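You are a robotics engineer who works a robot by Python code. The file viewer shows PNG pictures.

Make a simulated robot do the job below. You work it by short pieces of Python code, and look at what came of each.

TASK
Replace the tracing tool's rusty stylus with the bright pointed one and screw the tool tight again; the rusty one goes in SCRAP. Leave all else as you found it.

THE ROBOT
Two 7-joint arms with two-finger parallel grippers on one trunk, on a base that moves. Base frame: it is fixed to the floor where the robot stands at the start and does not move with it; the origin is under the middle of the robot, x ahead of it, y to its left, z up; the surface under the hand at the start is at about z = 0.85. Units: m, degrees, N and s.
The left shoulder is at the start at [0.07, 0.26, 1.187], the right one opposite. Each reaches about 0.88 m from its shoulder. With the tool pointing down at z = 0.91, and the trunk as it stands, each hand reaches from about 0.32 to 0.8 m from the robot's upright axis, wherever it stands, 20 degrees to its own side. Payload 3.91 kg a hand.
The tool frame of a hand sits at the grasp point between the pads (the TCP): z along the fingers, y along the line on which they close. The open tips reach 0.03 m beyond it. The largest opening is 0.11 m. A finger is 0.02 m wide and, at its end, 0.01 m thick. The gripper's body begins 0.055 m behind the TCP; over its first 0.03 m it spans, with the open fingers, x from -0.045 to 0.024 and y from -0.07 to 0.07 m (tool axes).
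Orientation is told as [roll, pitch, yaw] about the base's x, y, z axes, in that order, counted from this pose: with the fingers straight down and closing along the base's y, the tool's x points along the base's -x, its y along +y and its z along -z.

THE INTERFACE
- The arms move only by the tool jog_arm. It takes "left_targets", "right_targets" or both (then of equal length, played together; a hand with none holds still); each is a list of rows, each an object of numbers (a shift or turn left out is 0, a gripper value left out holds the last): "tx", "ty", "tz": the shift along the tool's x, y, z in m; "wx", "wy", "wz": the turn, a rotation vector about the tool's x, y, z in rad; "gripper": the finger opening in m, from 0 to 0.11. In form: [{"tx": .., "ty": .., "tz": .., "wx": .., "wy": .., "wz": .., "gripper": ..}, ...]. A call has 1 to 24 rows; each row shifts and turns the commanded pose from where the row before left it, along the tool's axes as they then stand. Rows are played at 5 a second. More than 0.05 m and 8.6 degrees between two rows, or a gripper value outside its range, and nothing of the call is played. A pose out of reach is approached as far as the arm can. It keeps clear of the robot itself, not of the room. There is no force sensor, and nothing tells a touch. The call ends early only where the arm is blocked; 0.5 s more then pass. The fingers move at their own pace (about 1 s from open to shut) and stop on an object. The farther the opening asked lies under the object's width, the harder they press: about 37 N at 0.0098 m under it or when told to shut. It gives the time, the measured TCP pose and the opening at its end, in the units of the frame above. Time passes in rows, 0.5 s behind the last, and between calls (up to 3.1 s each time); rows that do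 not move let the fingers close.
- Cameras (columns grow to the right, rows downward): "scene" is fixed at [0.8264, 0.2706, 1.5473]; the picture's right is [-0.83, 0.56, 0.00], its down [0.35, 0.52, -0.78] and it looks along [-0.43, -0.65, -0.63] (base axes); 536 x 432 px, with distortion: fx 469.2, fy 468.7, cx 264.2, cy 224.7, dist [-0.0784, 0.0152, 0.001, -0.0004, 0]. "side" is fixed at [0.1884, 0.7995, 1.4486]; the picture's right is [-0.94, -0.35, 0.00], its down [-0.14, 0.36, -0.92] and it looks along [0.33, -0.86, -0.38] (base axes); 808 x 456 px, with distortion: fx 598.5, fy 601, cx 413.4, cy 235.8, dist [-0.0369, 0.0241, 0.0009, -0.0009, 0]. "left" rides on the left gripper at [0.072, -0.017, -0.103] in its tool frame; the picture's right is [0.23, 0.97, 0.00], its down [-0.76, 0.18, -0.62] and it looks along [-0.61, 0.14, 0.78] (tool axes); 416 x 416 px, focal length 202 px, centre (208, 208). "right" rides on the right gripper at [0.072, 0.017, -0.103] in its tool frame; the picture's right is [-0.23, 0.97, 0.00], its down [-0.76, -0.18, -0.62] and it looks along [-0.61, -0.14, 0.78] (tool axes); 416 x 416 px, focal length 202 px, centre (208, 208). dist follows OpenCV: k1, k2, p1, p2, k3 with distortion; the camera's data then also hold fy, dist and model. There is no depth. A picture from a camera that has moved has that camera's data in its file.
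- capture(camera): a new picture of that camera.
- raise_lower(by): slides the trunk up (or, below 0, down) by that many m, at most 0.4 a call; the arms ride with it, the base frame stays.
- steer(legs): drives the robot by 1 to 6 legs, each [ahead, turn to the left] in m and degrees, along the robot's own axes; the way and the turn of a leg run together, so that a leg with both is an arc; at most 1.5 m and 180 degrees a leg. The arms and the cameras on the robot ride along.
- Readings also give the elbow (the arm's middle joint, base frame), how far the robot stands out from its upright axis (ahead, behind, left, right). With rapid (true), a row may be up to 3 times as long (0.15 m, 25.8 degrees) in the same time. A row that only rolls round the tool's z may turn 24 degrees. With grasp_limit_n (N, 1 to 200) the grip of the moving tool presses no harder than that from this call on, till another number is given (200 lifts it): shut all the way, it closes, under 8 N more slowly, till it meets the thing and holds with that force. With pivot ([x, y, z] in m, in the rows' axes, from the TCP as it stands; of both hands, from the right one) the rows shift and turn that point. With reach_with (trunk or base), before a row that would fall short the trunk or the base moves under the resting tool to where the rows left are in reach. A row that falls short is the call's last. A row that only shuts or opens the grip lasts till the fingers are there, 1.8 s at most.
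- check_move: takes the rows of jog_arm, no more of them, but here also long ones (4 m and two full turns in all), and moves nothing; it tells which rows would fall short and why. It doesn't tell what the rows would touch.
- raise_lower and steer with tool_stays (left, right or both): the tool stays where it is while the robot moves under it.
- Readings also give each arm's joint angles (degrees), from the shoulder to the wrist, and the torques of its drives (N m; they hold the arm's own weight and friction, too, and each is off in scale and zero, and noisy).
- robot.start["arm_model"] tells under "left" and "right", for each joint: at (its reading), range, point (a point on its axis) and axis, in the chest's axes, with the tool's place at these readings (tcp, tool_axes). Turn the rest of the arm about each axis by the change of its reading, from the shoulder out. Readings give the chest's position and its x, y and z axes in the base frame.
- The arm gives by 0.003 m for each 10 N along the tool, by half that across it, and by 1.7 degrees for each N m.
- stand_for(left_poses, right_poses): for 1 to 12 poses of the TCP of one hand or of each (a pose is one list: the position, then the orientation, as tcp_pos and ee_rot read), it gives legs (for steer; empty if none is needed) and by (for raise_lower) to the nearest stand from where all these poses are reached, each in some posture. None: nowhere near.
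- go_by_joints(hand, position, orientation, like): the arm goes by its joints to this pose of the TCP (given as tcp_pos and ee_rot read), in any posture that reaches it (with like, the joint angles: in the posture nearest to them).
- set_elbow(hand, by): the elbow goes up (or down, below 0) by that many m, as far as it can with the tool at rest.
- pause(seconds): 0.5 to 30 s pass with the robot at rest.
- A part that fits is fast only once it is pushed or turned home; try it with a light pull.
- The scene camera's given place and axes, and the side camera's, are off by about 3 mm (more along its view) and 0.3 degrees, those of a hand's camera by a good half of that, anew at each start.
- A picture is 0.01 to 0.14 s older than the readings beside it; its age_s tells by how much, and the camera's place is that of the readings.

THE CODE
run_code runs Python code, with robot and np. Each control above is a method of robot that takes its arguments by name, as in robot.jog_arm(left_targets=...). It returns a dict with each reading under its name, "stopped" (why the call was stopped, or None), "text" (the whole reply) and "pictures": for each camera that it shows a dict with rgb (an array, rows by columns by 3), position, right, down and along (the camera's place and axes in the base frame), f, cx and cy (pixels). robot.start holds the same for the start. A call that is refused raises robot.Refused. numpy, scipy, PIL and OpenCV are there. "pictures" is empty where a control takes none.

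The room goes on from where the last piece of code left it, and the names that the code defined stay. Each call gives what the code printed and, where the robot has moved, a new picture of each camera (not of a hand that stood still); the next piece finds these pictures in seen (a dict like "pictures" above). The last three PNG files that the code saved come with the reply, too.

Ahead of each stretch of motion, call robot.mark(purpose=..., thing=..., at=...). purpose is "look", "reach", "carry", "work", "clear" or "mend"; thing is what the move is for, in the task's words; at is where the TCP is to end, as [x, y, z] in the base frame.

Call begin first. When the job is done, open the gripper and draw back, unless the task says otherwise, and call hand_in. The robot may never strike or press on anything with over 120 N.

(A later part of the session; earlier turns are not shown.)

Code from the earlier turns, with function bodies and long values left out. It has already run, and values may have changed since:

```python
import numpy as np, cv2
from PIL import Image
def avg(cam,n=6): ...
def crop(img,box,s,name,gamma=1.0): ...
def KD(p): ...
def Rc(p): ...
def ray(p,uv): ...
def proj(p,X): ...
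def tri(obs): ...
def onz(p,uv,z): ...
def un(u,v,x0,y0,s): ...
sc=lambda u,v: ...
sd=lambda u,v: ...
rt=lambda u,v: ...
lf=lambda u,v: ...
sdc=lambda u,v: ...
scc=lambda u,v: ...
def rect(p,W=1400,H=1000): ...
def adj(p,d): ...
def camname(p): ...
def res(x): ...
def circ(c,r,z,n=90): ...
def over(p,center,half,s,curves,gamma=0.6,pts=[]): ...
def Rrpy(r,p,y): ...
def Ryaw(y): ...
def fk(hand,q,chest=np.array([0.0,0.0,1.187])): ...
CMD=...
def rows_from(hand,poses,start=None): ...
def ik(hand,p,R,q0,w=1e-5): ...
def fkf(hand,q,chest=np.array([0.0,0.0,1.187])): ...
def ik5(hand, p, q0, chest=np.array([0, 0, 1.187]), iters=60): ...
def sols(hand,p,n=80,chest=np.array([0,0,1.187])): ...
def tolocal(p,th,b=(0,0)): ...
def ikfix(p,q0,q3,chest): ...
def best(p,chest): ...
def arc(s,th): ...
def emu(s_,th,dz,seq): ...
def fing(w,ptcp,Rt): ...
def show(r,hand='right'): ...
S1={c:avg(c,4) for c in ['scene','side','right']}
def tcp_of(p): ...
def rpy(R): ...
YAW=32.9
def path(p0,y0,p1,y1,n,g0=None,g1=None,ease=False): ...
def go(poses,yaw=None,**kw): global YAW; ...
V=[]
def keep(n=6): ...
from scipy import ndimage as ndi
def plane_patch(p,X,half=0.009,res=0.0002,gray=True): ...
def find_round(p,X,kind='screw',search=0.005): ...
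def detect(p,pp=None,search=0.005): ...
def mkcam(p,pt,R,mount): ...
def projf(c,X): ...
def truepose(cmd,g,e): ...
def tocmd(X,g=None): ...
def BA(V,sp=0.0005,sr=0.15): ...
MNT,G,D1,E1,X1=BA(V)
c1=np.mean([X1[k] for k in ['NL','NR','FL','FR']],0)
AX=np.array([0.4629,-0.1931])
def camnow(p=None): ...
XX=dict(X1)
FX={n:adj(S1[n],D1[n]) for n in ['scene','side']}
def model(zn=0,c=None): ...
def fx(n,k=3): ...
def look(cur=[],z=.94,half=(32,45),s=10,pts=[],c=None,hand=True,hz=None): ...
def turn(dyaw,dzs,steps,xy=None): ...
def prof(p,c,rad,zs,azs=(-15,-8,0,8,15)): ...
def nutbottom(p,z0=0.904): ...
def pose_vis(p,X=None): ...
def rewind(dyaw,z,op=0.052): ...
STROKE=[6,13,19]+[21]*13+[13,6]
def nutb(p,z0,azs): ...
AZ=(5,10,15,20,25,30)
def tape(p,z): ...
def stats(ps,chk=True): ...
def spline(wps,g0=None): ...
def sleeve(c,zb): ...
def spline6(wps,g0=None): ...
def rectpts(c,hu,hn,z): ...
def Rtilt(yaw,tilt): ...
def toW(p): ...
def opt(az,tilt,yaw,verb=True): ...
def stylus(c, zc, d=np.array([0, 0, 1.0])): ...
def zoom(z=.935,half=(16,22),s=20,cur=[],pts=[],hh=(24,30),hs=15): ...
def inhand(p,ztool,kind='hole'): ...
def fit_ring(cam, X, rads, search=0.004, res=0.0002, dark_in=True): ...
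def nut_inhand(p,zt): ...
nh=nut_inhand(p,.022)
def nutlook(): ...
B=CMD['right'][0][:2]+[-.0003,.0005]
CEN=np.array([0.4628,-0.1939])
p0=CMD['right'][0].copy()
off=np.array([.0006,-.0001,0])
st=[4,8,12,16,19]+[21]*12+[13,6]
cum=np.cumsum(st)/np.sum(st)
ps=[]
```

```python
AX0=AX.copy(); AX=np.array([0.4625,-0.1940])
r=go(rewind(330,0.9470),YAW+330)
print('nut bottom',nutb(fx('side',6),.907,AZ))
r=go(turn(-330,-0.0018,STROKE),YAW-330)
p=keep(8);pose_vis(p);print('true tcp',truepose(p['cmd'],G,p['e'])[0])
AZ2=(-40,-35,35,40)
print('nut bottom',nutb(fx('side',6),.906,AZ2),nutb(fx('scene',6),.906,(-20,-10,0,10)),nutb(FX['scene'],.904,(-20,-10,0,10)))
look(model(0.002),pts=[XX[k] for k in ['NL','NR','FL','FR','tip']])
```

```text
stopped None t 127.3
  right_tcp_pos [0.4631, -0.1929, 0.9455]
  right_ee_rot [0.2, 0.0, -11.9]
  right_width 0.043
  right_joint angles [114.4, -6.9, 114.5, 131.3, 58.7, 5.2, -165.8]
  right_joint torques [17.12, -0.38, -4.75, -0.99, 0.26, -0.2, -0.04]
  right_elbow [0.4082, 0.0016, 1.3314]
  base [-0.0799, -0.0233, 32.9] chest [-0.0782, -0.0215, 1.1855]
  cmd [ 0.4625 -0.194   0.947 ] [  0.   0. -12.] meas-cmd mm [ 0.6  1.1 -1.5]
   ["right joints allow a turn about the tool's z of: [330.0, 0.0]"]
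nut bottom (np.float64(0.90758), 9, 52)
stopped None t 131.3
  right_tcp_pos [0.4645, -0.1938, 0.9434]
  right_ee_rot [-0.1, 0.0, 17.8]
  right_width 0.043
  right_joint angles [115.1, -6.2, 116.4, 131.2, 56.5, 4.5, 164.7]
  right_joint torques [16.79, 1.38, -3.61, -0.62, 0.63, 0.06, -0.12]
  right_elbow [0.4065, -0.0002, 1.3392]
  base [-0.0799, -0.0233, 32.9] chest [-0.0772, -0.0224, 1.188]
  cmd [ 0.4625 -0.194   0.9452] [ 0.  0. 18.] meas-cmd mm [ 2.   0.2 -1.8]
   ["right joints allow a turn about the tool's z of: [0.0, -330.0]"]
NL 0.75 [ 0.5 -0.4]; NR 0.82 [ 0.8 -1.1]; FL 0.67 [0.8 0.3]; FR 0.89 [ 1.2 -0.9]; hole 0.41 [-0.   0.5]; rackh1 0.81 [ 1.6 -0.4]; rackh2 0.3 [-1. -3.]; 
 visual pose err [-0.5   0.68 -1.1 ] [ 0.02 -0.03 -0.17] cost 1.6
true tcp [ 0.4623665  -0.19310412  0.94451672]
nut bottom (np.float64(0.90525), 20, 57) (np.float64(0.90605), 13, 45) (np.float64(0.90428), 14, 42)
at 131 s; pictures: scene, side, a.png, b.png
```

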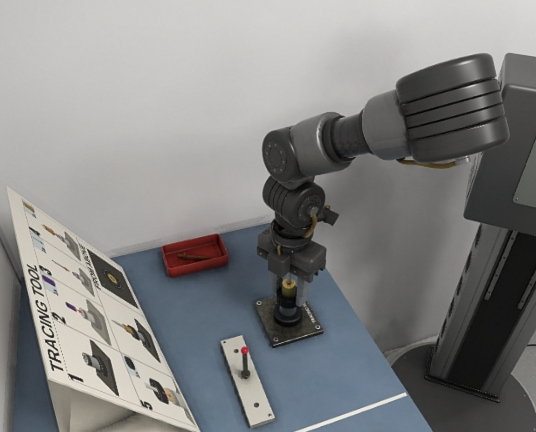

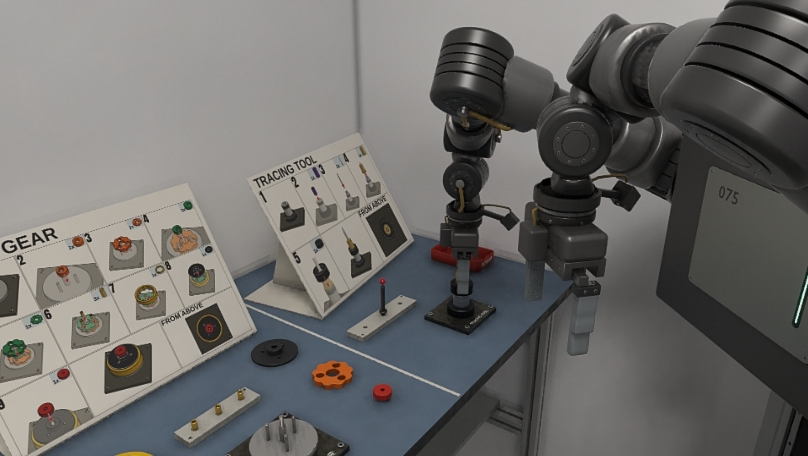

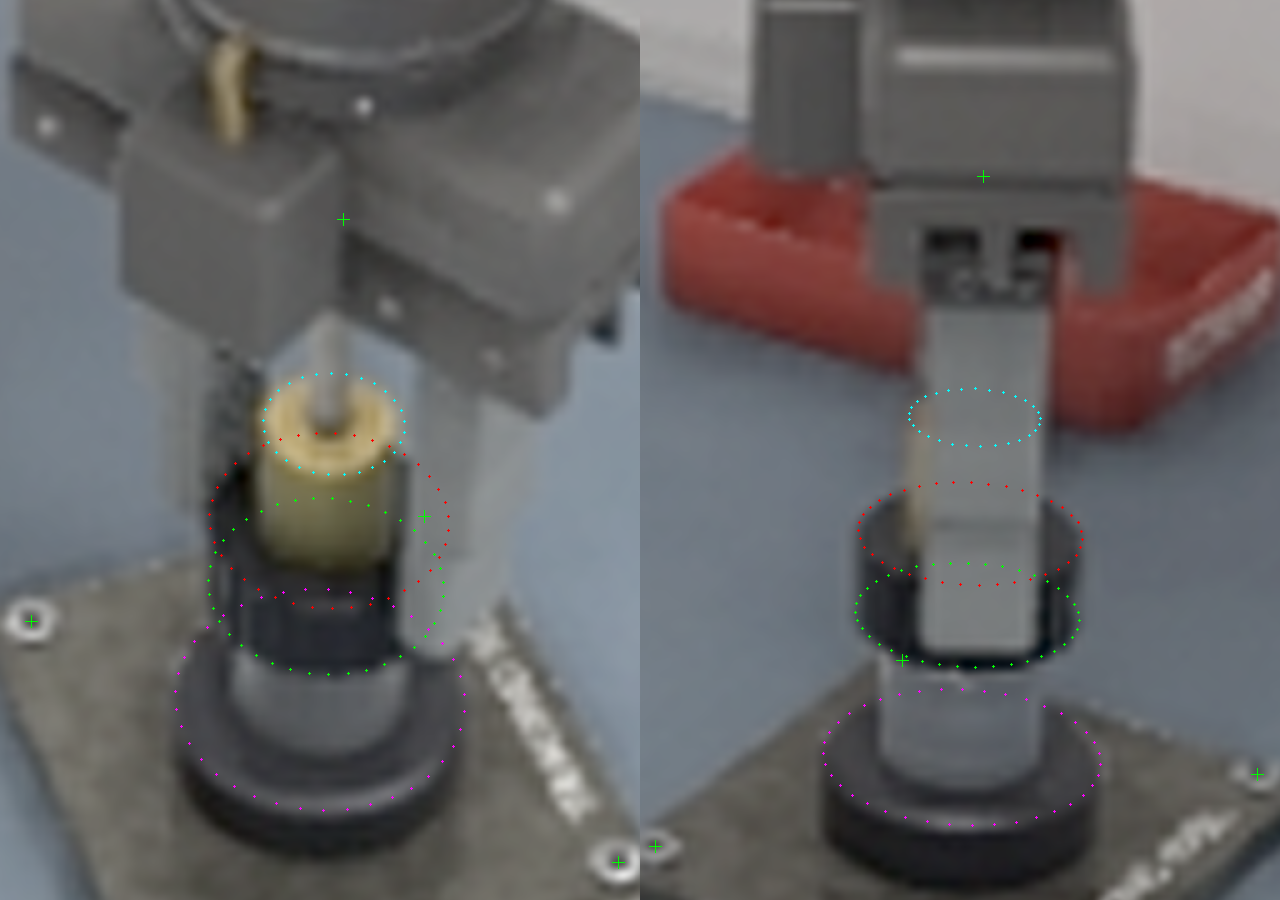

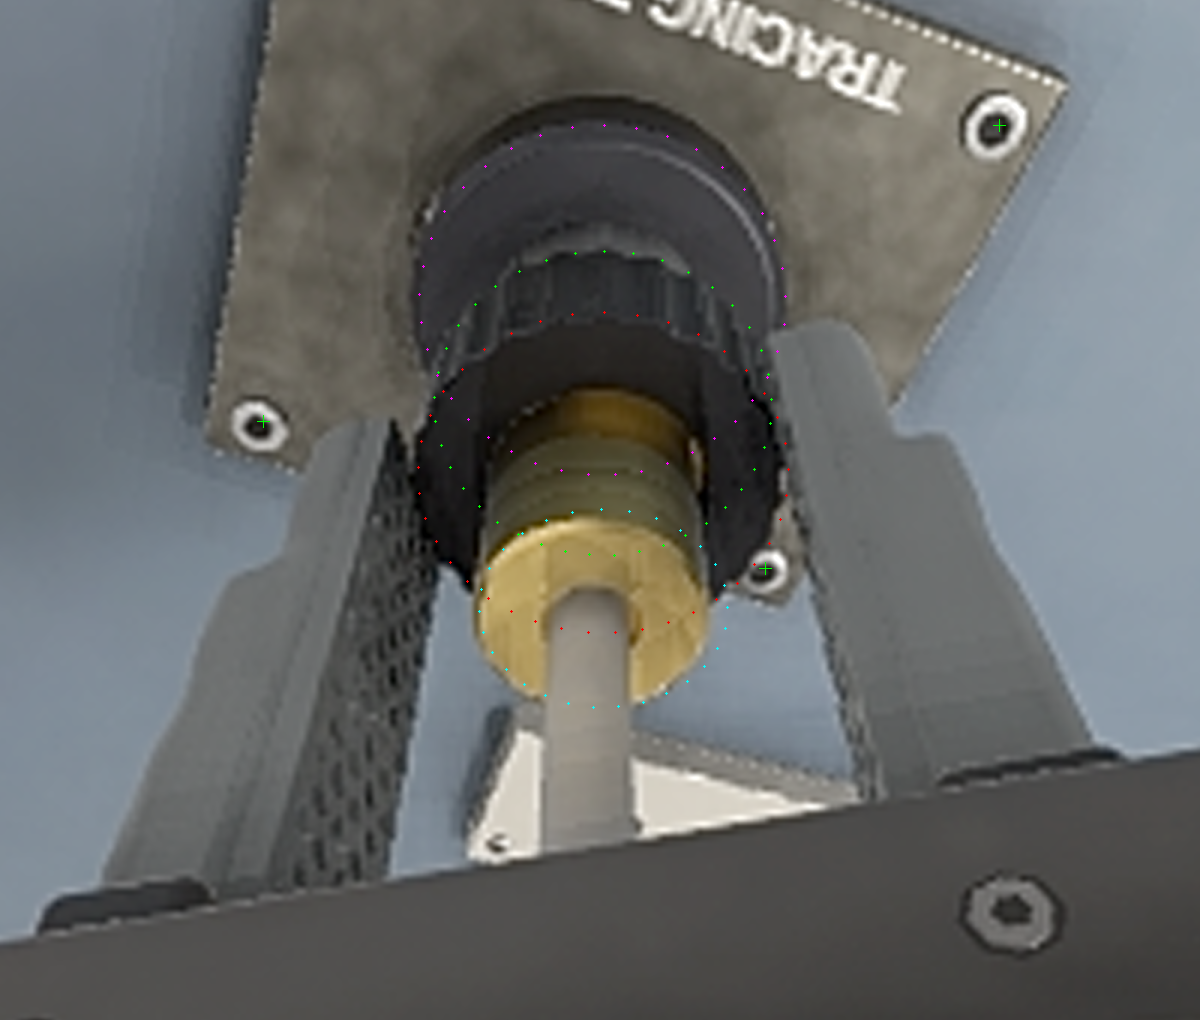

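```python
AX=np.array([0.4628,-0.1940])
r=go(rewind(330,0.9468),YAW+330)
print('nut bottom',nutb(fx('side',6),.9055,AZ))
st=[6,13,19]+[21]*11+[18,15,12,10,6];print(sum(st))
r=go(turn(-330,-0.0014,st),YAW-330)
p=keep(8);pose_vis(p);print('true tcp',truepose(p['cmd'],G,p['e'])[0])
print('nut bottom',nutb(fx('scene',6),.9045,(-20,-10,0,10)),nutb(FX['scene'],.9045,(-20,-10,0,10)))
look(model(0.0005),pts=[XX[k] for k in ['NL','NR','FL','FR','tip']])
```

```text
stopped None t 137.0
  right_tcp_pos [0.4652, -0.1933, 0.9441]
  right_ee_rot [-0.1, 0.1, -11.8]
  right_width 0.0428
  right_joint angles [114.1, -6.9, 114.4, 130.9, 58.7, 5.2, -165.5]
  right_joint torques [18.72, -0.82, -6.76, -0.74, -0.49, -0.12, -0.07]
  right_elbow [0.407, 0.005, 1.3285]
  base [-0.0799, -0.0233, 32.9] chest [-0.0779, -0.0225, 1.1858]
  cmd [ 0.4628 -0.194   0.9468] [  0.   0. -12.] meas-cmd mm [ 2.4  0.7 -2.7]
   ["right joints allow a turn about the tool's z of: [330.0, 0.0]"]
nut bottom (np.float64(0.90603), 10, 49)
330
stopped None t 141.2
  right_tcp_pos [0.4651, -0.1929, 0.9433]
  right_ee_rot [0.0, -0.3, 17.7]
  right_width 0.0428
  right_joint angles [115.6, -6.0, 117.0, 131.4, 55.8, 4.1, 164.5]
  right_joint torques [17.98, -0.26, -6.6, -0.63, -0.79, 0.02, 0.08]
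  right_elbow [0.4077, -0.0032, 1.34]
  base [-0.0799, -0.0233, 32.9] chest [-0.0767, -0.0221, 1.1873]
  cmd [ 0.4628 -0.194   0.9454] [ 0.  0. 18.] meas-cmd mm [ 2.3  1.1 -2.1]
   ["right joints allow a turn about the tool's z of: [0.0, -330.0]"]
NL 0.73 [-0.7 -0.5]; NR 0.8 [-0.7 -1.7]; FL 0.8 [-0.  -0.4]; FR 0.88 [ 0.2 -1.6]; hole 0.48 [-0.4 -0.1]; rackh1 0.84 [ 0.5 -0.3]; rackh2 0.32 [-1.7  0.3]; 
 visual pose err [ 0.88  1.09 -1.88] [-0.   -0.13 -0.22] cost 3.6
true tcp [ 0.46405314 -0.19269636  0.94394199]
nut bottom (np.float64(0.90474), 12, 43) (np.float64(0.90425), 14, 43)
at 141 s; pictures: scene, side, a.png, b.png
```

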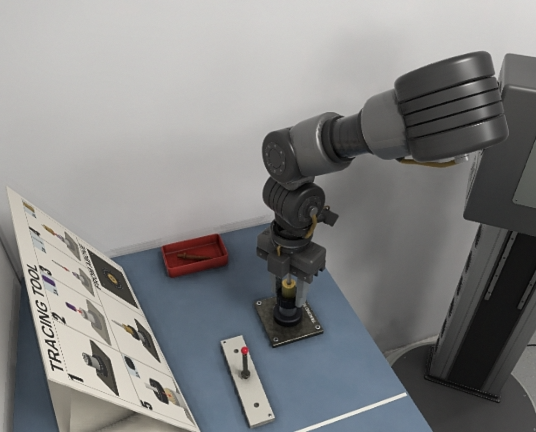

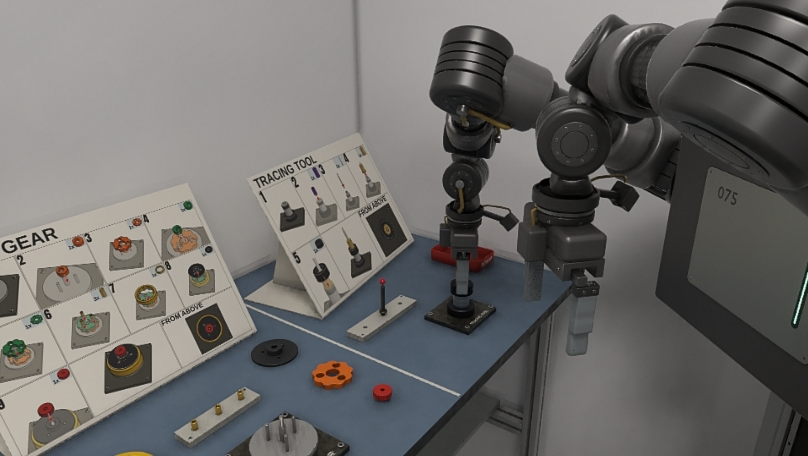

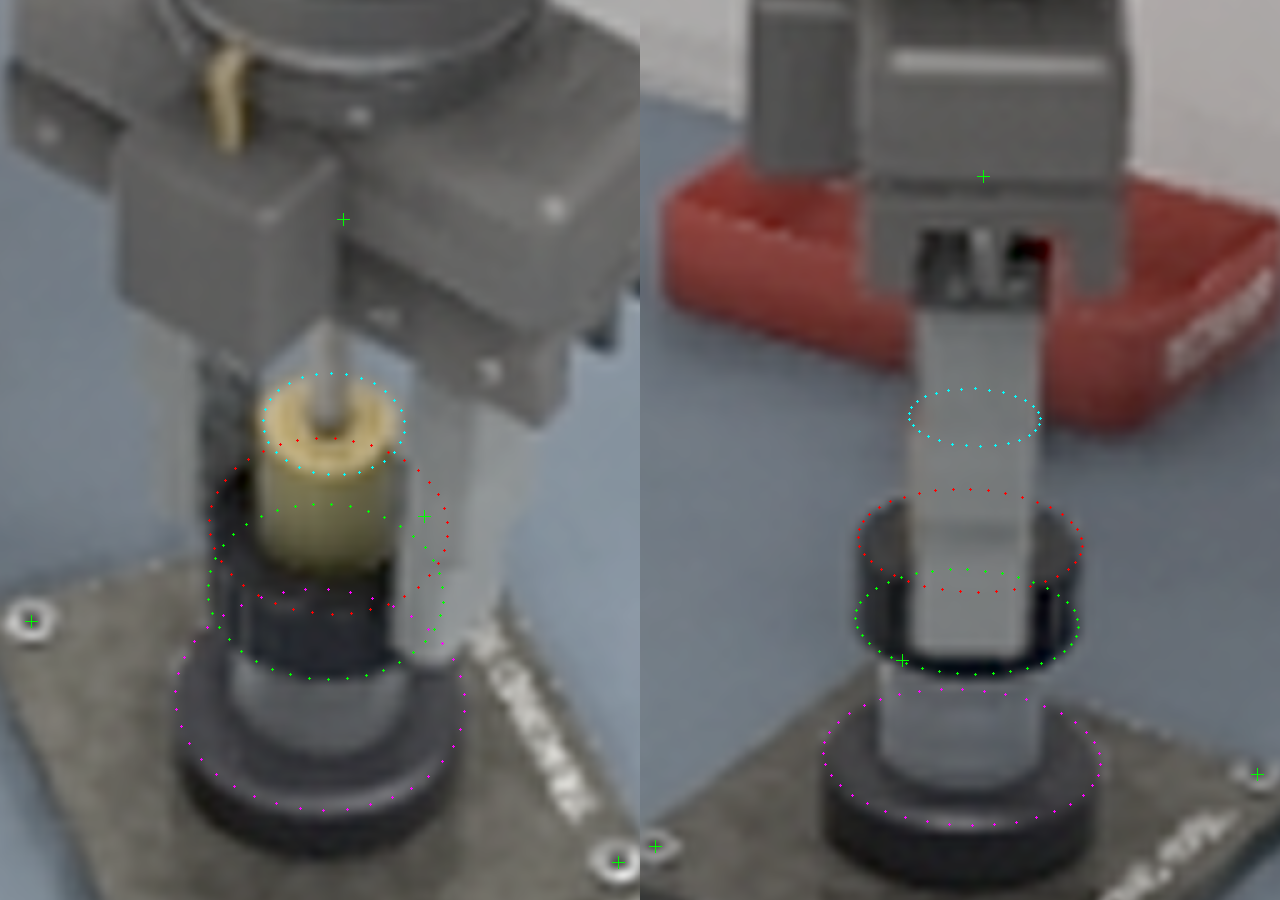

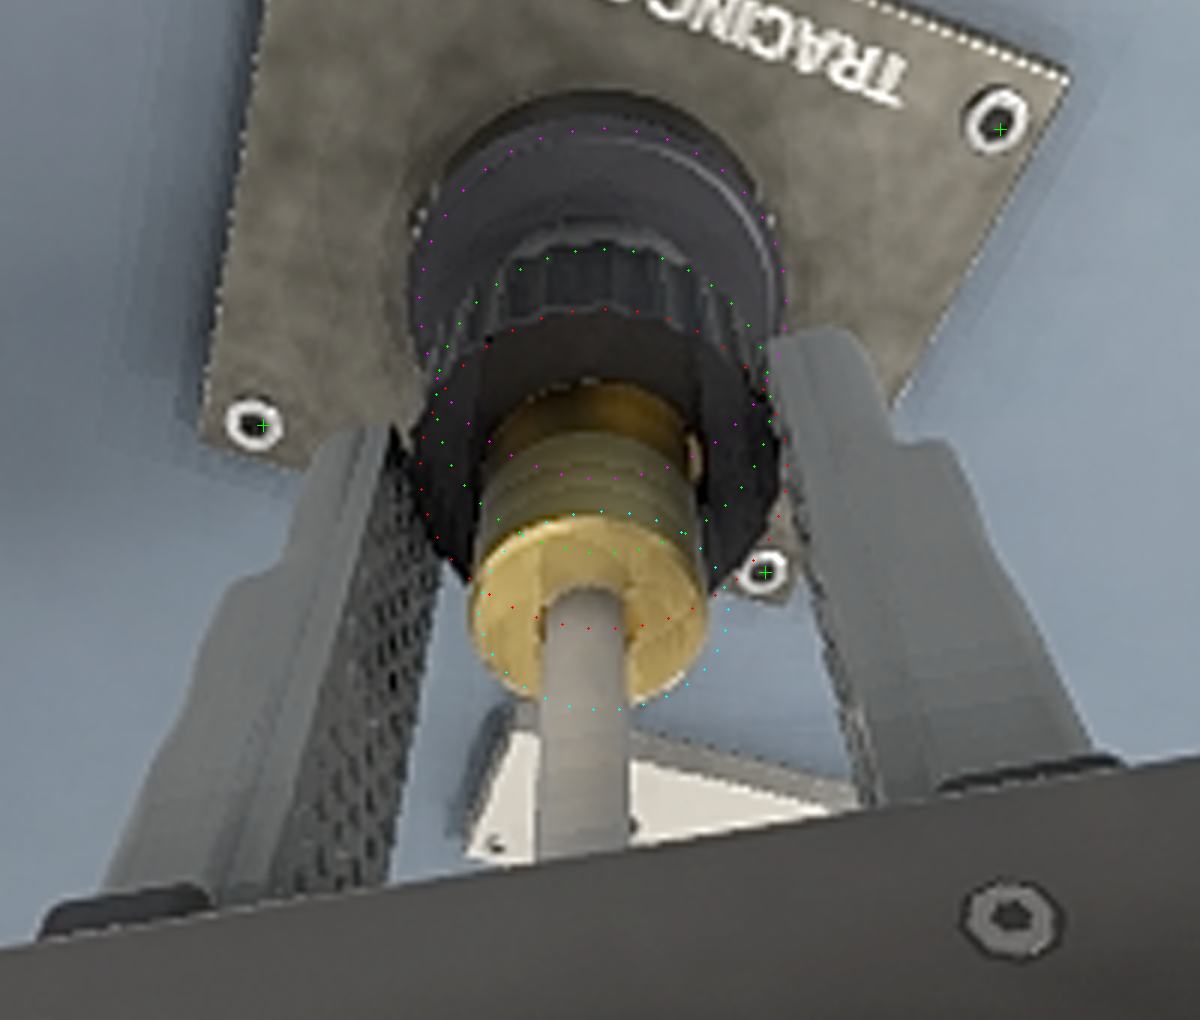

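```python
def rewind2(dyaw,z,op=0.052):
    p0=np.r_[AX,z]
    ps=[(p0,Ryaw(YAW),None),(p0,Ryaw(YAW),op)]
    n=int(np.ceil((abs(dyaw)-44)/23.5)); steps=np.array([12,22]+[23.5]*n+[10.]); steps=steps*abs(dyaw)/steps.sum()
    ps+=[(p0,Ryaw(YAW+np.sign(dyaw)*a),None) for a in np.cumsum(steps)]
    ps+=[(p0,Ryaw(YAW+dyaw),None),(p0,Ryaw(YAW+dyaw),0.0)]
    return ps
r=go(rewind2(240,0.9462),YAW+240)
VG=keep(4)
tot=0
for d,st in [(75,[5,10,12,12,12,10,8,6])]+[(25,[5,7,7,6])]*6:
    r=go(turn(-d,-d/360*0.0015,st),YAW-d);tot+=d
    lag=(r['right_ee_rot'][2]-YAW+180)%360-180; t7=r['right_joint torques'][6]
    print('>>> turned',tot,'lag',round(lag,2),'t7',t7)
    if r['stopped'] or abs(t7)>0.3 or abs(lag)>0.8: break
p=keep(8);pose_vis(p)
ims=[cv2.resize(v['rgb'][120:220,160:256],None,fx=7,fy=7,interpolation=cv2.INTER_CUBIC) for v in [VG,p]]
look(model(0.0),pts=[XX[k] for k in ['NL','NR','FL','FR','tip']])
Image.fromarray((255*(np.hstack(ims)/255.)**.6).astype(np.uint8)).save('b.png')
```

```text
stopped None t 145.9
  right_tcp_pos [0.4637, -0.1942, 0.9443]
  right_ee_rot [0.3, 0.1, -101.8]
  right_width 0.0428
  right_joint angles [114.2, -6.7, 114.9, 131.4, 58.1, 4.3, -75.9]
  right_joint torques [17.77, -0.73, -4.67, 0.23, 0.06, 0.33, -0.1]
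  right_elbow [0.4075, -0.0002, 1.3333]
  base [-0.0799, -0.0232, 32.9] chest [-0.077, -0.0225, 1.1878]
  cmd [ 0.4628 -0.194   0.9462] [   0.    0. -102.] meas-cmd mm [ 0.9 -0.2 -1.9]
   ["right joints allow a turn about the tool's z of: [240.0, -90.0]"]
stopped None t 147.9
  right_tcp_pos [0.465, -0.1935, 0.9449]
  right_ee_rot [0.3, 0.0, -177.2]
  right_width 0.0428
  right_joint angles [114.5, -6.7, 115.6, 131.1, 57.3, 4.7, -0.1]
  right_joint torques [18.12, -0.47, -5.95, -2.42, -0.25, -0.65, 0.0]
  right_elbow [0.409, 0.0001, 1.333]
  base [-0.0799, -0.0233, 32.9] chest [-0.0788, -0.0233, 1.1877]
  cmd [ 0.4628 -0.194   0.9459] [   0.    0. -177.] meas-cmd mm [ 2.2  0.5 -1. ]
   ["right joints allow a turn about the tool's z of: [170.0, -170.0]"]
>>> turned 75 lag -0.2 t7 0.0
stopped None t 149.1
  right_tcp_pos [0.4651, -0.1932, 0.9449]
  right_ee_rot [0.1, -0.2, 158.5]
  right_width 0.0428
  right_joint angles [115.3, -6.4, 116.0, 131.2, 56.8, 5.1, 23.9]
  right_joint torques [18.71, 0.58, -6.72, -1.38, -0.45, -0.75, 0.25]
  right_elbow [0.4069, 0.0012, 1.3345]
  base [-0.0799, -0.0232, 32.9] chest [-0.0771, -0.0224, 1.1861]
  cmd [ 0.4628 -0.194   0.9458] [  0.   0. 158.] meas-cmd mm [ 2.3  0.8 -0.9]
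   ["right joints allow a turn about the tool's z of: [140.0, -190.0]"]
>>> turned 100 lag 0.5 t7 0.25
stopped None t 150.3
  right_tcp_pos [0.4645, -0.1934, 0.9444]
  right_ee_rot [0.1, 0.2, 133.2]
  right_width 0.0421
  right_joint angles [115.0, -6.9, 115.6, 131.2, 57.2, 5.0, 49.4]
  right_joint torques [17.64, 0.22, -5.24, -1.5, 0.24, -0.38, 0.3]
  right_elbow [0.4062, -0.0001, 1.3331]
  base [-0.0799, -0.0233, 32.9] chest [-0.0771, -0.0229, 1.1862]
  cmd [ 0.4628 -0.194   0.9457] [  0.   0. 133.] meas-cmd mm [ 1.7  0.6 -1.3]
   ["right joints allow a turn about the tool's z of: [120.0, -220.0]"]
>>> turned 125 lag 0.2 t7 0.3
stopped None t 151.6
  right_tcp_pos [0.4648, -0.1937, 0.9448]
  right_ee_rot [-0.3, 0.1, 108.8]
  right_width 0.0431
  right_joint angles [115.1, -6.6, 115.8, 131.4, 57.0, 4.5, 73.7]
  right_joint torques [16.31, -0.08, -5.05, -0.2, -0.48, 0.2, 0.28]
  right_elbow [0.4067, -0.0008, 1.3358]
  base [-0.0799, -0.0233, 32.9] chest [-0.0764, -0.0228, 1.188]
  cmd [ 0.4628 -0.194   0.9456] [  0.   0. 108.] meas-cmd mm [ 2.   0.3 -0.8]
   ["right joints allow a turn about the tool's z of: [90.0, -240.0]"]
>>> turned 150 lag 0.8 t7 0.28
stopped None t 152.9
  right_tcp_pos [0.4647, -0.1941, 0.944]
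  right_ee_rot [-0.5, 0.1, 84.0]
  right_width 0.0431
  right_joint angles [115.4, -6.6, 116.1, 131.5, 56.4, 4.5, 98.3]
  right_joint torques [16.88, 0.28, -4.16, 0.68, 0.16, 0.58, 0.46]
  right_elbow [0.406, -0.0012, 1.3353]
  base [-0.0799, -0.0233, 32.9] chest [-0.0771, -0.022, 1.1861]
  cmd [ 0.4628 -0.194   0.9455] [ 0.  0. 83.] meas-cmd mm [ 1.9 -0.1 -1.5]
   ["right joints allow a turn about the tool's z of: [70.0, -270.0]"]
>>> turned 175 lag 1.0 t7 0.46
NL 0.32 [3.  1.6]; NR 0.73 [-1.   0.7]; FL 0.2 [0.8 0.6]; FR 0.87 [-1.5 -0.8]; hole 0.91 [-0.6 -2.6]; rackh1 0.9 [-0.9 -2. ]; rackh2 0.63 [3.  2.2]; 
 visual pose err [0.43 0.17 0.28] [ 0.01 -0.04  0.87] cost 11.1
at 153 s; pictures: scene, right, side, a.png, b.png
```

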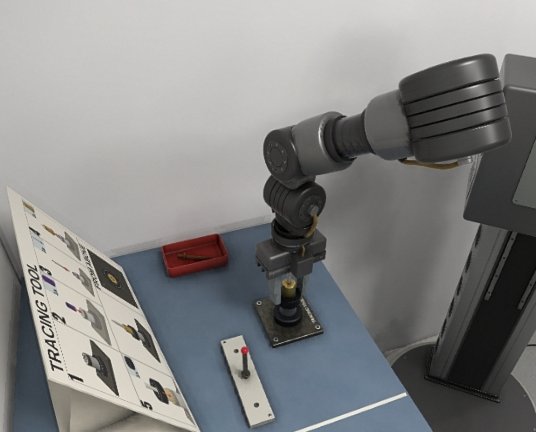

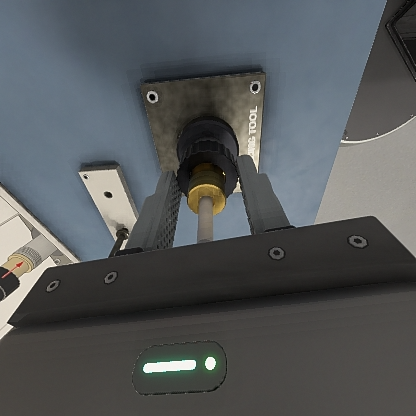

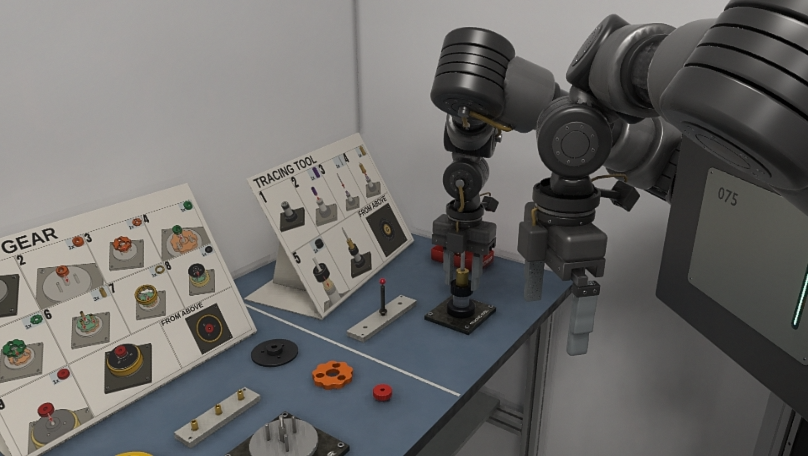

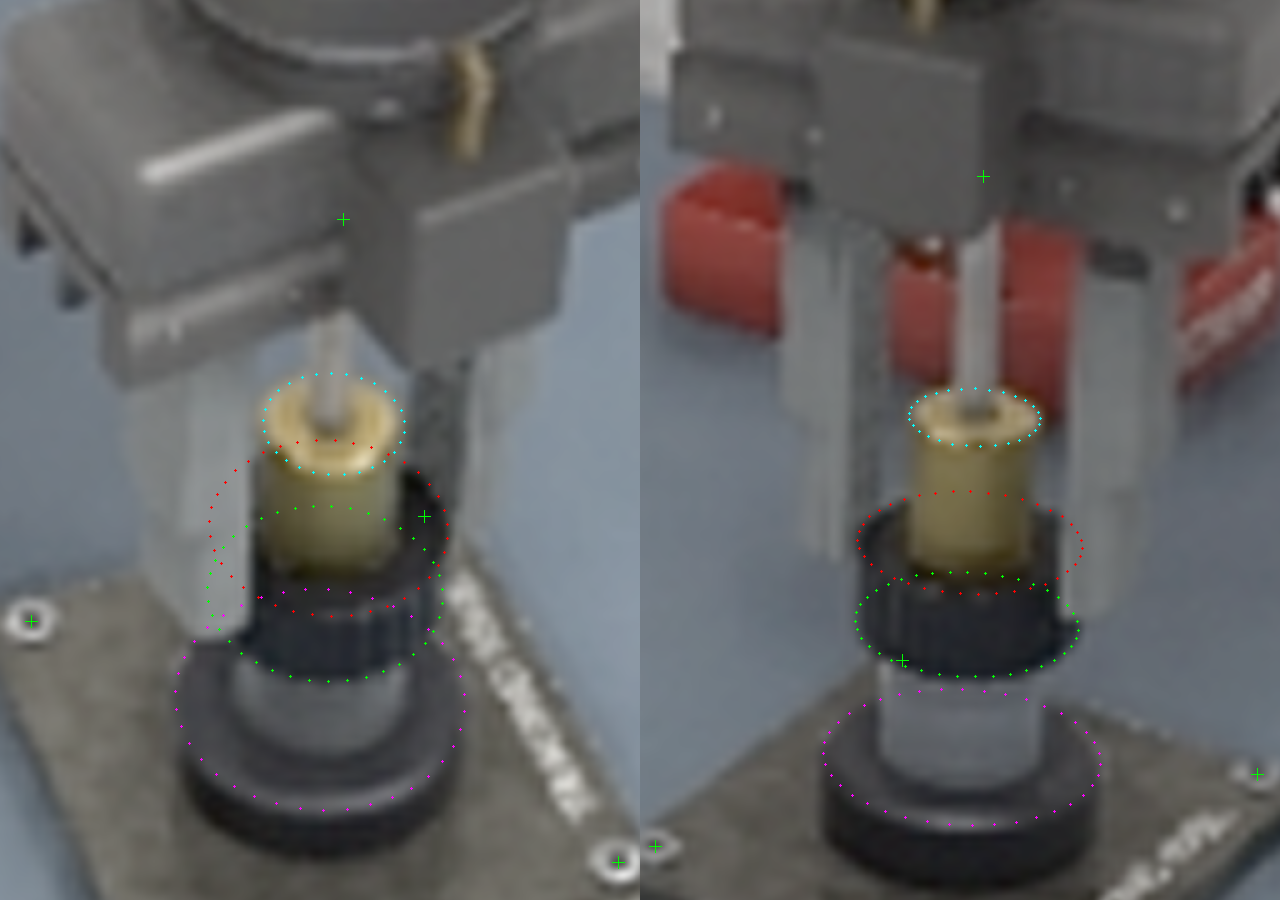

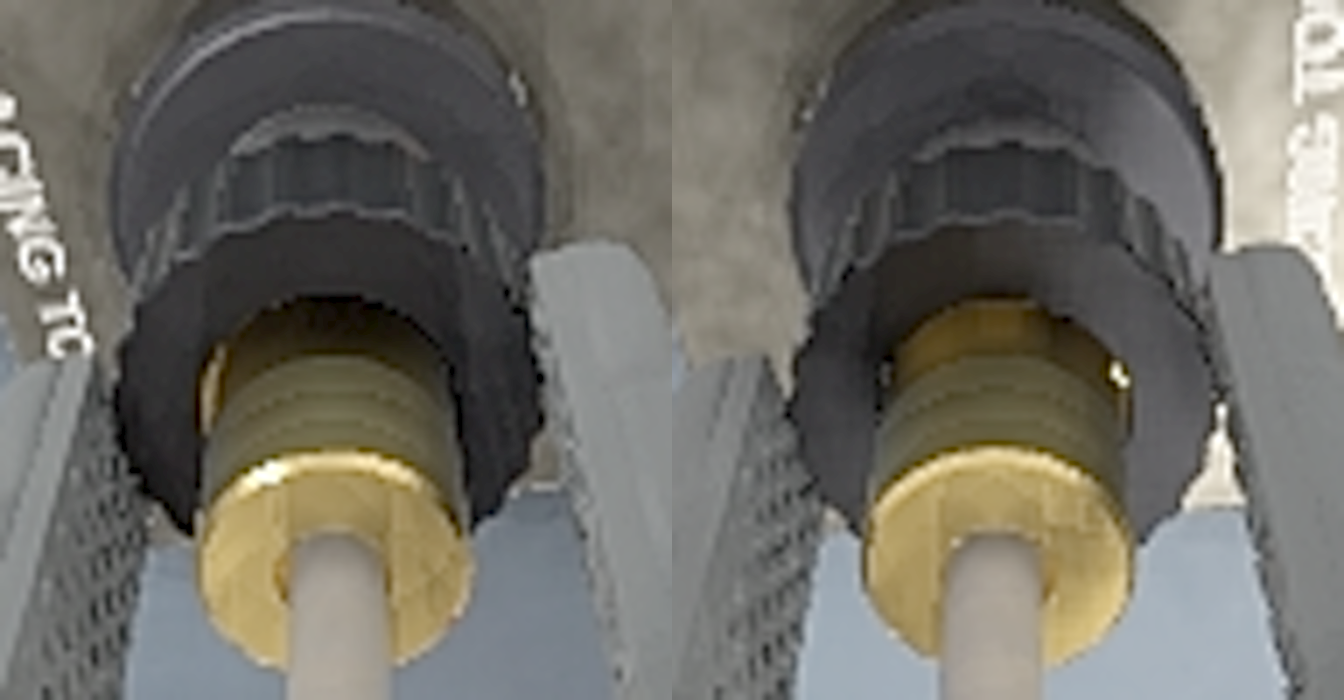

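```python
fs=fx('side',12);fc=fx('scene',12)
for az in [(-20,-10,0,10,20),(5,10,15,20,25,30),(-30,-20,-10)]:
    print('side',nutb(fs,.904,az),nutb(FX['side'],.904,az),' scene',nutb(fc,.9045,az),nutb(FX['scene'],.9045,az))
# rib phase in the world, start grasp vs now
def ribs(v,zs=(.909,.912,.915,.918)):
    cam=v['cam'];a0=np.degrees(np.arctan2(cam['position'][1]-c1[1],cam['position'][0]-c1[0]))
    a=np.arange(a0-50,a0+50,0.5);out=[]
    for z in zs:
        W=np.c_[c1[0]+.0213*np.cos(np.radians(a)),c1[1]+.0213*np.sin(np.radians(a)),np.full(len(a),z)]
        uv=proj(cam,W).astype(np.float32);out.append(cv2.remap(v['rgb'].astype(np.float32).mean(2),uv[:,0][None],uv[:,1][None],cv2.INTER_CUBIC)[0])
    g=np.mean(out,0);g=g-ndi.gaussian_filter1d(g,30)
    return a,g
for nm,v in [('start',V[3]),('now',V[-1])]:
    a,g=ribs(v)
    print(nm,[(N,round(float(abs(np.sum(g*np.exp(1j*np.radians(a*N))))/len(a)),2),round(float(np.degrees(np.angle(np.sum(g*np.exp(1j*np.radians(a*N)))))/N),1)) for N in (16,18,20,22,24,36,40)])
ims=[over(q,[c1[0],c1[1],.915],(18,20),16,[],gamma=.55)[0] for q in [FX['scene'],fc]]
ims2=[over(q,[c1[0],c1[1],.915],(18,20),16,[],gamma=.55)[0] for q in [FX['side'],fs]]
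Image.fromarray(np.vstack([np.hstack(ims),np.hstack(ims2)])).save('a.png')
```

```text
side (np.float64(0.90366), 10, 50) (np.float64(0.90374), 12, 50)  scene (np.float64(0.90438), 14, 43) (np.float64(0.90431), 14, 44)
side (np.float64(0.90378), 10, 49) (np.float64(0.90369), 11, 50)  scene (np.float64(0.90451), 14, 49) (np.float64(0.9045), 15, 50)
side (np.float64(0.9036), 11, 50) (np.float64(0.90381), 11, 51)  scene (np.float64(0.90423), 13, 42) (np.float64(0.90416), 15, 45)
start [(16, 1.3, -11.1), (18, 0.14, 2.7), (20, 2.65, 1.7), (22, 1.77, 2.0), (24, 1.75, -4.8), (36, 0.23, 3.1), (40, 0.01, 0.3)]
now [(16, 1.28, -6.5), (18, 0.62, -9.1), (20, 2.52, -0.7), (22, 1.47, 4.3), (24, 2.08, 4.7), (36, 0.35, 2.8), (40, 0.23, -3.3)]
at 153 s; pictures: a.png
```

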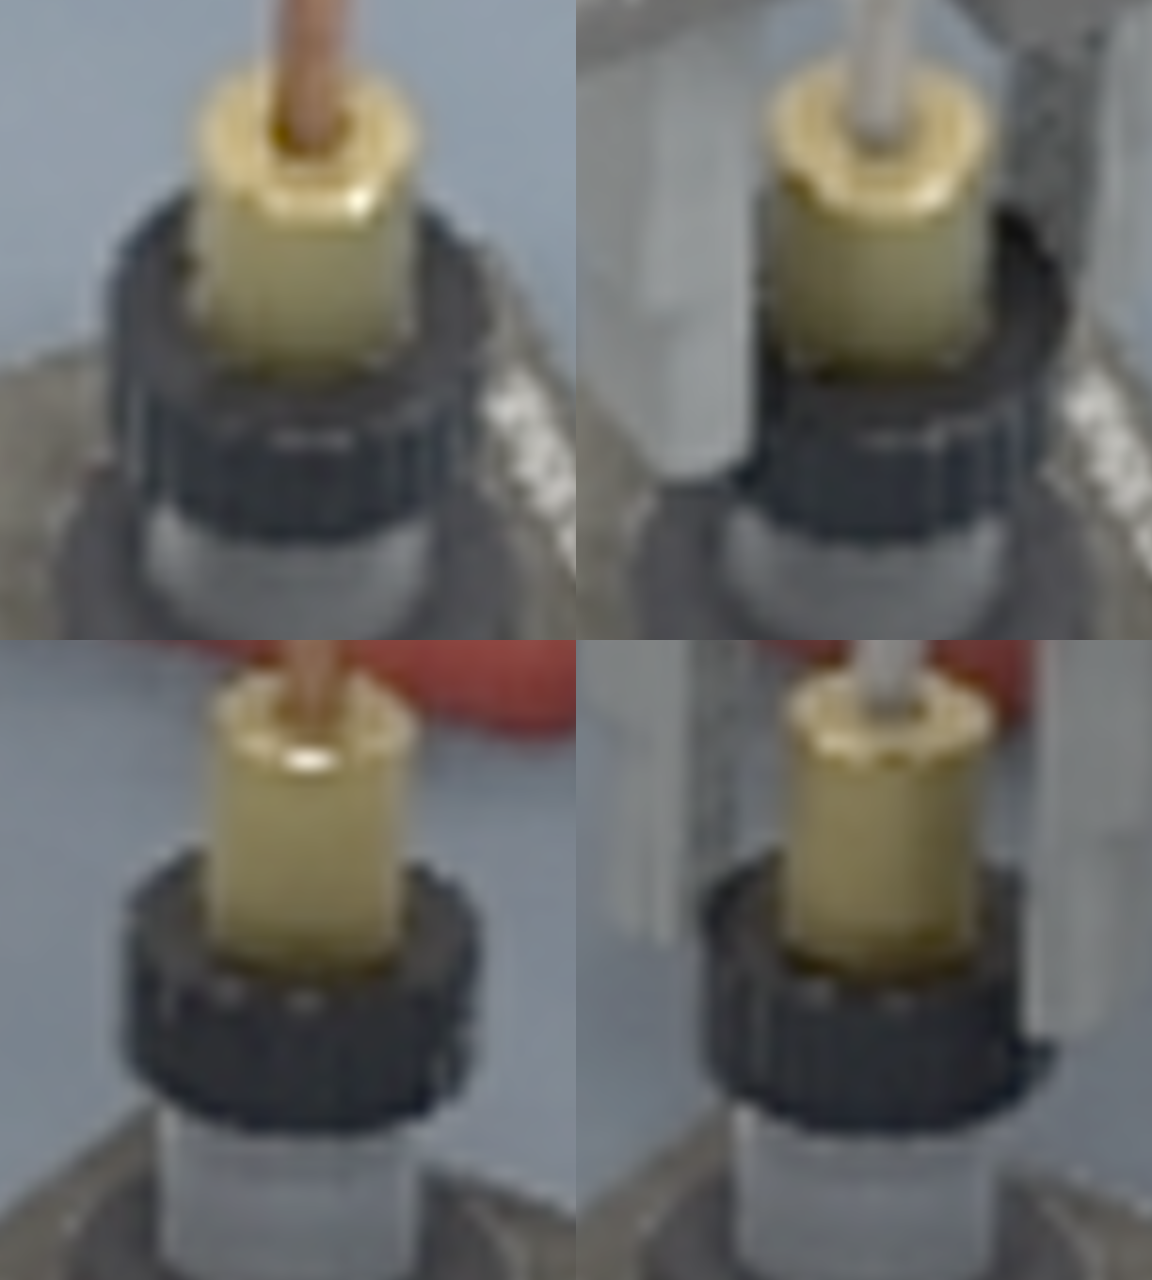

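```python
VA=V[-1]
r=go(turn(-9,0,[4,5]),YAW-9)
p=keep(10);pose_vis(p)
def ph(v):
    a,g=ribs(v);w=np.hanning(len(a));z=np.sum(w*g*np.exp(1j*np.radians(a*20)));return round(float(abs(z)/w.sum()),2),round(float(np.degrees(np.angle(z))/20),1)
print('start',ph(V[3]),'before',ph(VA),'after',ph(p))
fc2=fx('scene',12)
def topview(v):
    pa,g=plane_patch(v['cam'],np.r_[c1[:2],.9222],.03,.0001,gray=False); return (255*(pa.clip(0,255)/255.)**.5).astype(np.uint8)
Image.fromarray(np.hstack([topview(VA),topview(p)])).save('a.png')
```

```text
stopped None t 153.7
  right_tcp_pos [0.4646, -0.1944, 0.9439]
  right_ee_rot [-0.4, -0.3, 74.9]
  right_width 0.0424
  right_joint angles [115.4, -6.3, 115.9, 131.6, 56.8, 4.4, 107.1]
  right_joint torques [16.19, 0.7, -4.15, 0.79, 0.12, 0.44, 0.28]
  right_elbow [0.4066, 0.0001, 1.3395]
  base [-0.0799, -0.0233, 32.9] chest [-0.077, -0.0222, 1.1861]
  cmd [ 0.4628 -0.194   0.9455] [ 0.  0. 74.] meas-cmd mm [ 1.8 -0.4 -1.6]
   ["right joints allow a turn about the tool's z of: [60.0, -280.0]"]
NL 0.33 [3. 3.]; NR 0.71 [-0.8  0.3]; FL 0.46 [ 0.2 -1.1]; FR 0.86 [-1.  -0.9]; hole 0.93 [-0.9 -2.4]; rackh1 0.89 [-0.8 -2. ]; rackh2 0.47 [-1.3 -1.6]; 
 visual pose err [0.22 0.78 0.88] [0.01 0.03 0.44] cost 4.8
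start (1.49, 1.6) before (1.48, -2.1) after (1.56, -2.2)
at 154 s; pictures: scene, right, side, a.png
```

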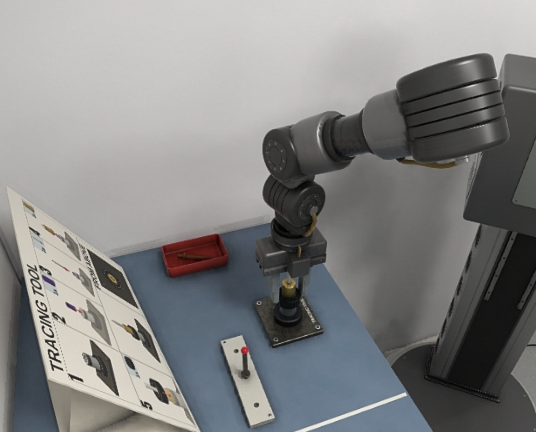

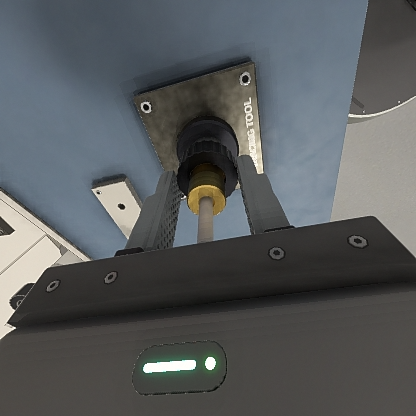

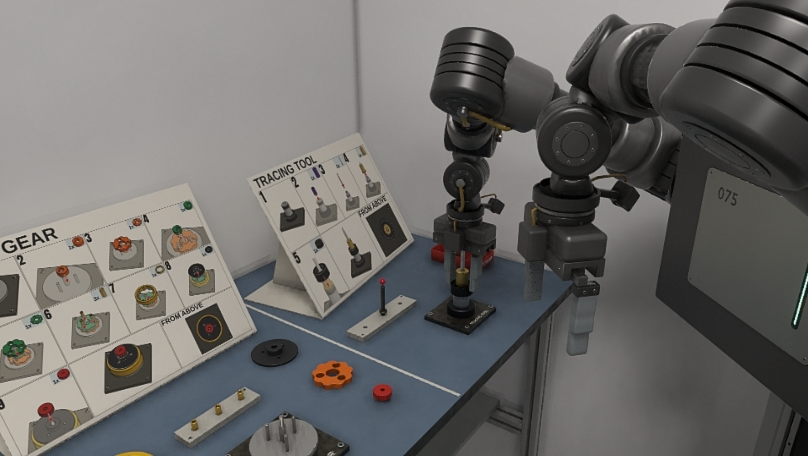

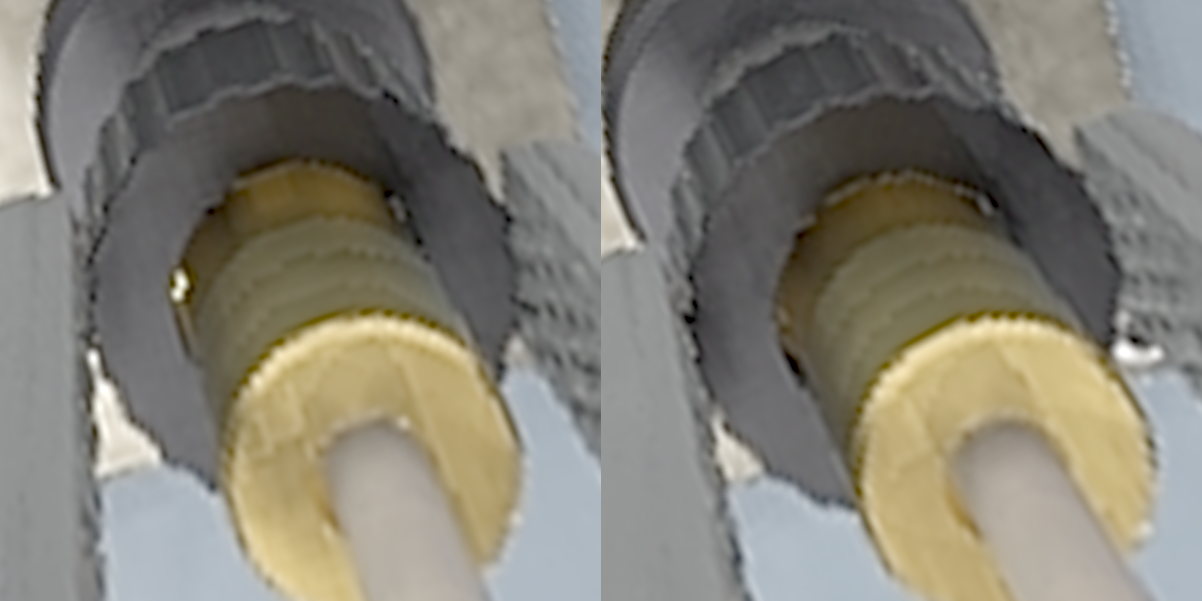

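```python
def ph2(v,dzz=0):
    a,g=ribs(v,tuple(z+dzz for z in (.909,.912,.915,.918)));w=np.hanning(len(a));z=np.sum(w*g*np.exp(1j*np.radians(a*20)));return round(float(np.degrees(np.angle(z))/20),1)
wrap=lambda x:(x+9)%18-9
print('start',ph2(V[3]),'after 120:',ph2(V[4]),'expected',wrap(ph2(V[3])+120),'after 330:',ph2(V[5],.001),'expected',wrap(ph2(V[3])+330))
pose_vis(VG)
print('before last stroke',ph2(VG),'end',ph2(V[-1]),'-> turned (mod 18)',(ph2(VG)-ph2(V[-1]))%18)
```

```text
start 1.6 after 120: -2.2 expected -4.400000000000006 after 330: 7.2 expected 7.600000000000023
NL 0.74 [-0.7  0.2]; NR 0.27 [ 0.7 -1.2]; FL 0.8 [-0.2  0.1]; FR 0.29 [-0.6 -1.1]; hole 0.83 [-0.1  0.8]; rackh1 0.87 [-0.1  0.4]; 
 visual pose err [ 0.18 -0.26 -0.68] [-0.05 -0.08 -0.14] cost 4.0
before last stroke 6.9 end -2.2 -> turned (mod 18) 9.100000000000001
at 154 s; pictures: none, as the robot has not moved
```

```python
robot.mark(purpose='clear',thing="the tracing tool",at=[0.464,-0.20,1.11])
p0=CMD['right'][0].copy();Rn=CMD['right'][1]
ps=[(p0,Rn,0.06)]+[(np.r_[p0[:2]+d,z],Rn,g) for d,z,g in [((0,0),.953,.07),((0,0),.975,.08),((0,0),1.005,.09),((0,0),1.04,.10),((.001,-.002),1.075,.11),((.001,-.005),1.10,.11),((.001,-.006),1.11,.11)]]
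stats(ps)
r=go(ps)
p=keep(6)
fs=fx('side',12);fc=fx('scene',12)
for az in [(-20,-10,0,10,20),(5,10,15,20,25,30),(-30,-20,-10)]:
    print('side',nutb(fs,.904,az),nutb(FX['side'],.904,az),' scene',nutb(fc,.9045,az),nutb(FX['scene'],.9045,az))
Image.fromarray(np.hstack([cv2.resize(q['rgb'][220:432,150:340],None,fx=4,fy=4,interpolation=cv2.INTER_CUBIC) for q in [S1['scene'],fc]])).save('a.png')
Image.fromarray(np.hstack([cv2.resize(q['rgb'][225:350,340:510],None,fx=4.5,fy=4.5,interpolation=cv2.INTER_CUBIC) for q in [S1['side'],fs]])).save('b.png')
```

```text
n 8 max step 0.0351 max turn 0.0
every row is in reach
stopped None t 156.9
  right_tcp_pos [0.4656, -0.2023, 1.1107]
  right_ee_rot [-0.3, -0.2, 73.8]
  right_width 0.1099
  right_joint angles [135.9, -12.6, 104.0, 127.9, 58.1, 32.5, 109.9]
  right_joint torques [14.44, -0.6, -3.83, -3.62, 0.19, -0.22, -0.1]
  right_elbow [0.3157, -0.0124, 1.4511]
  base [-0.0799, -0.0233, 32.9] chest [-0.0775, -0.0239, 1.1879]
  cmd [ 0.4638 -0.2     1.11  ] [ 0.  0. 74.] meas-cmd mm [ 1.8 -2.3  0.7]
   ["right joints allow a turn about the tool's z of: [60.0, -280.0]"]
side (np.float64(0.90367), 11, 50) (np.float64(0.90374), 12, 50)  scene (np.float64(0.9043), 14, 44) (np.float64(0.90431), 14, 44)
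side (np.float64(0.90371), 10, 50) (np.float64(0.90369), 11, 50)  scene (np.float64(0.90445), 14, 50) (np.float64(0.9045), 15, 50)
side (np.float64(0.90367), 11, 50) (np.float64(0.90381), 11, 51)  scene (np.float64(0.90411), 14, 44) (np.float64(0.90416), 15, 45)
at 157 s; pictures: scene, right, side, a.png, b.png
```

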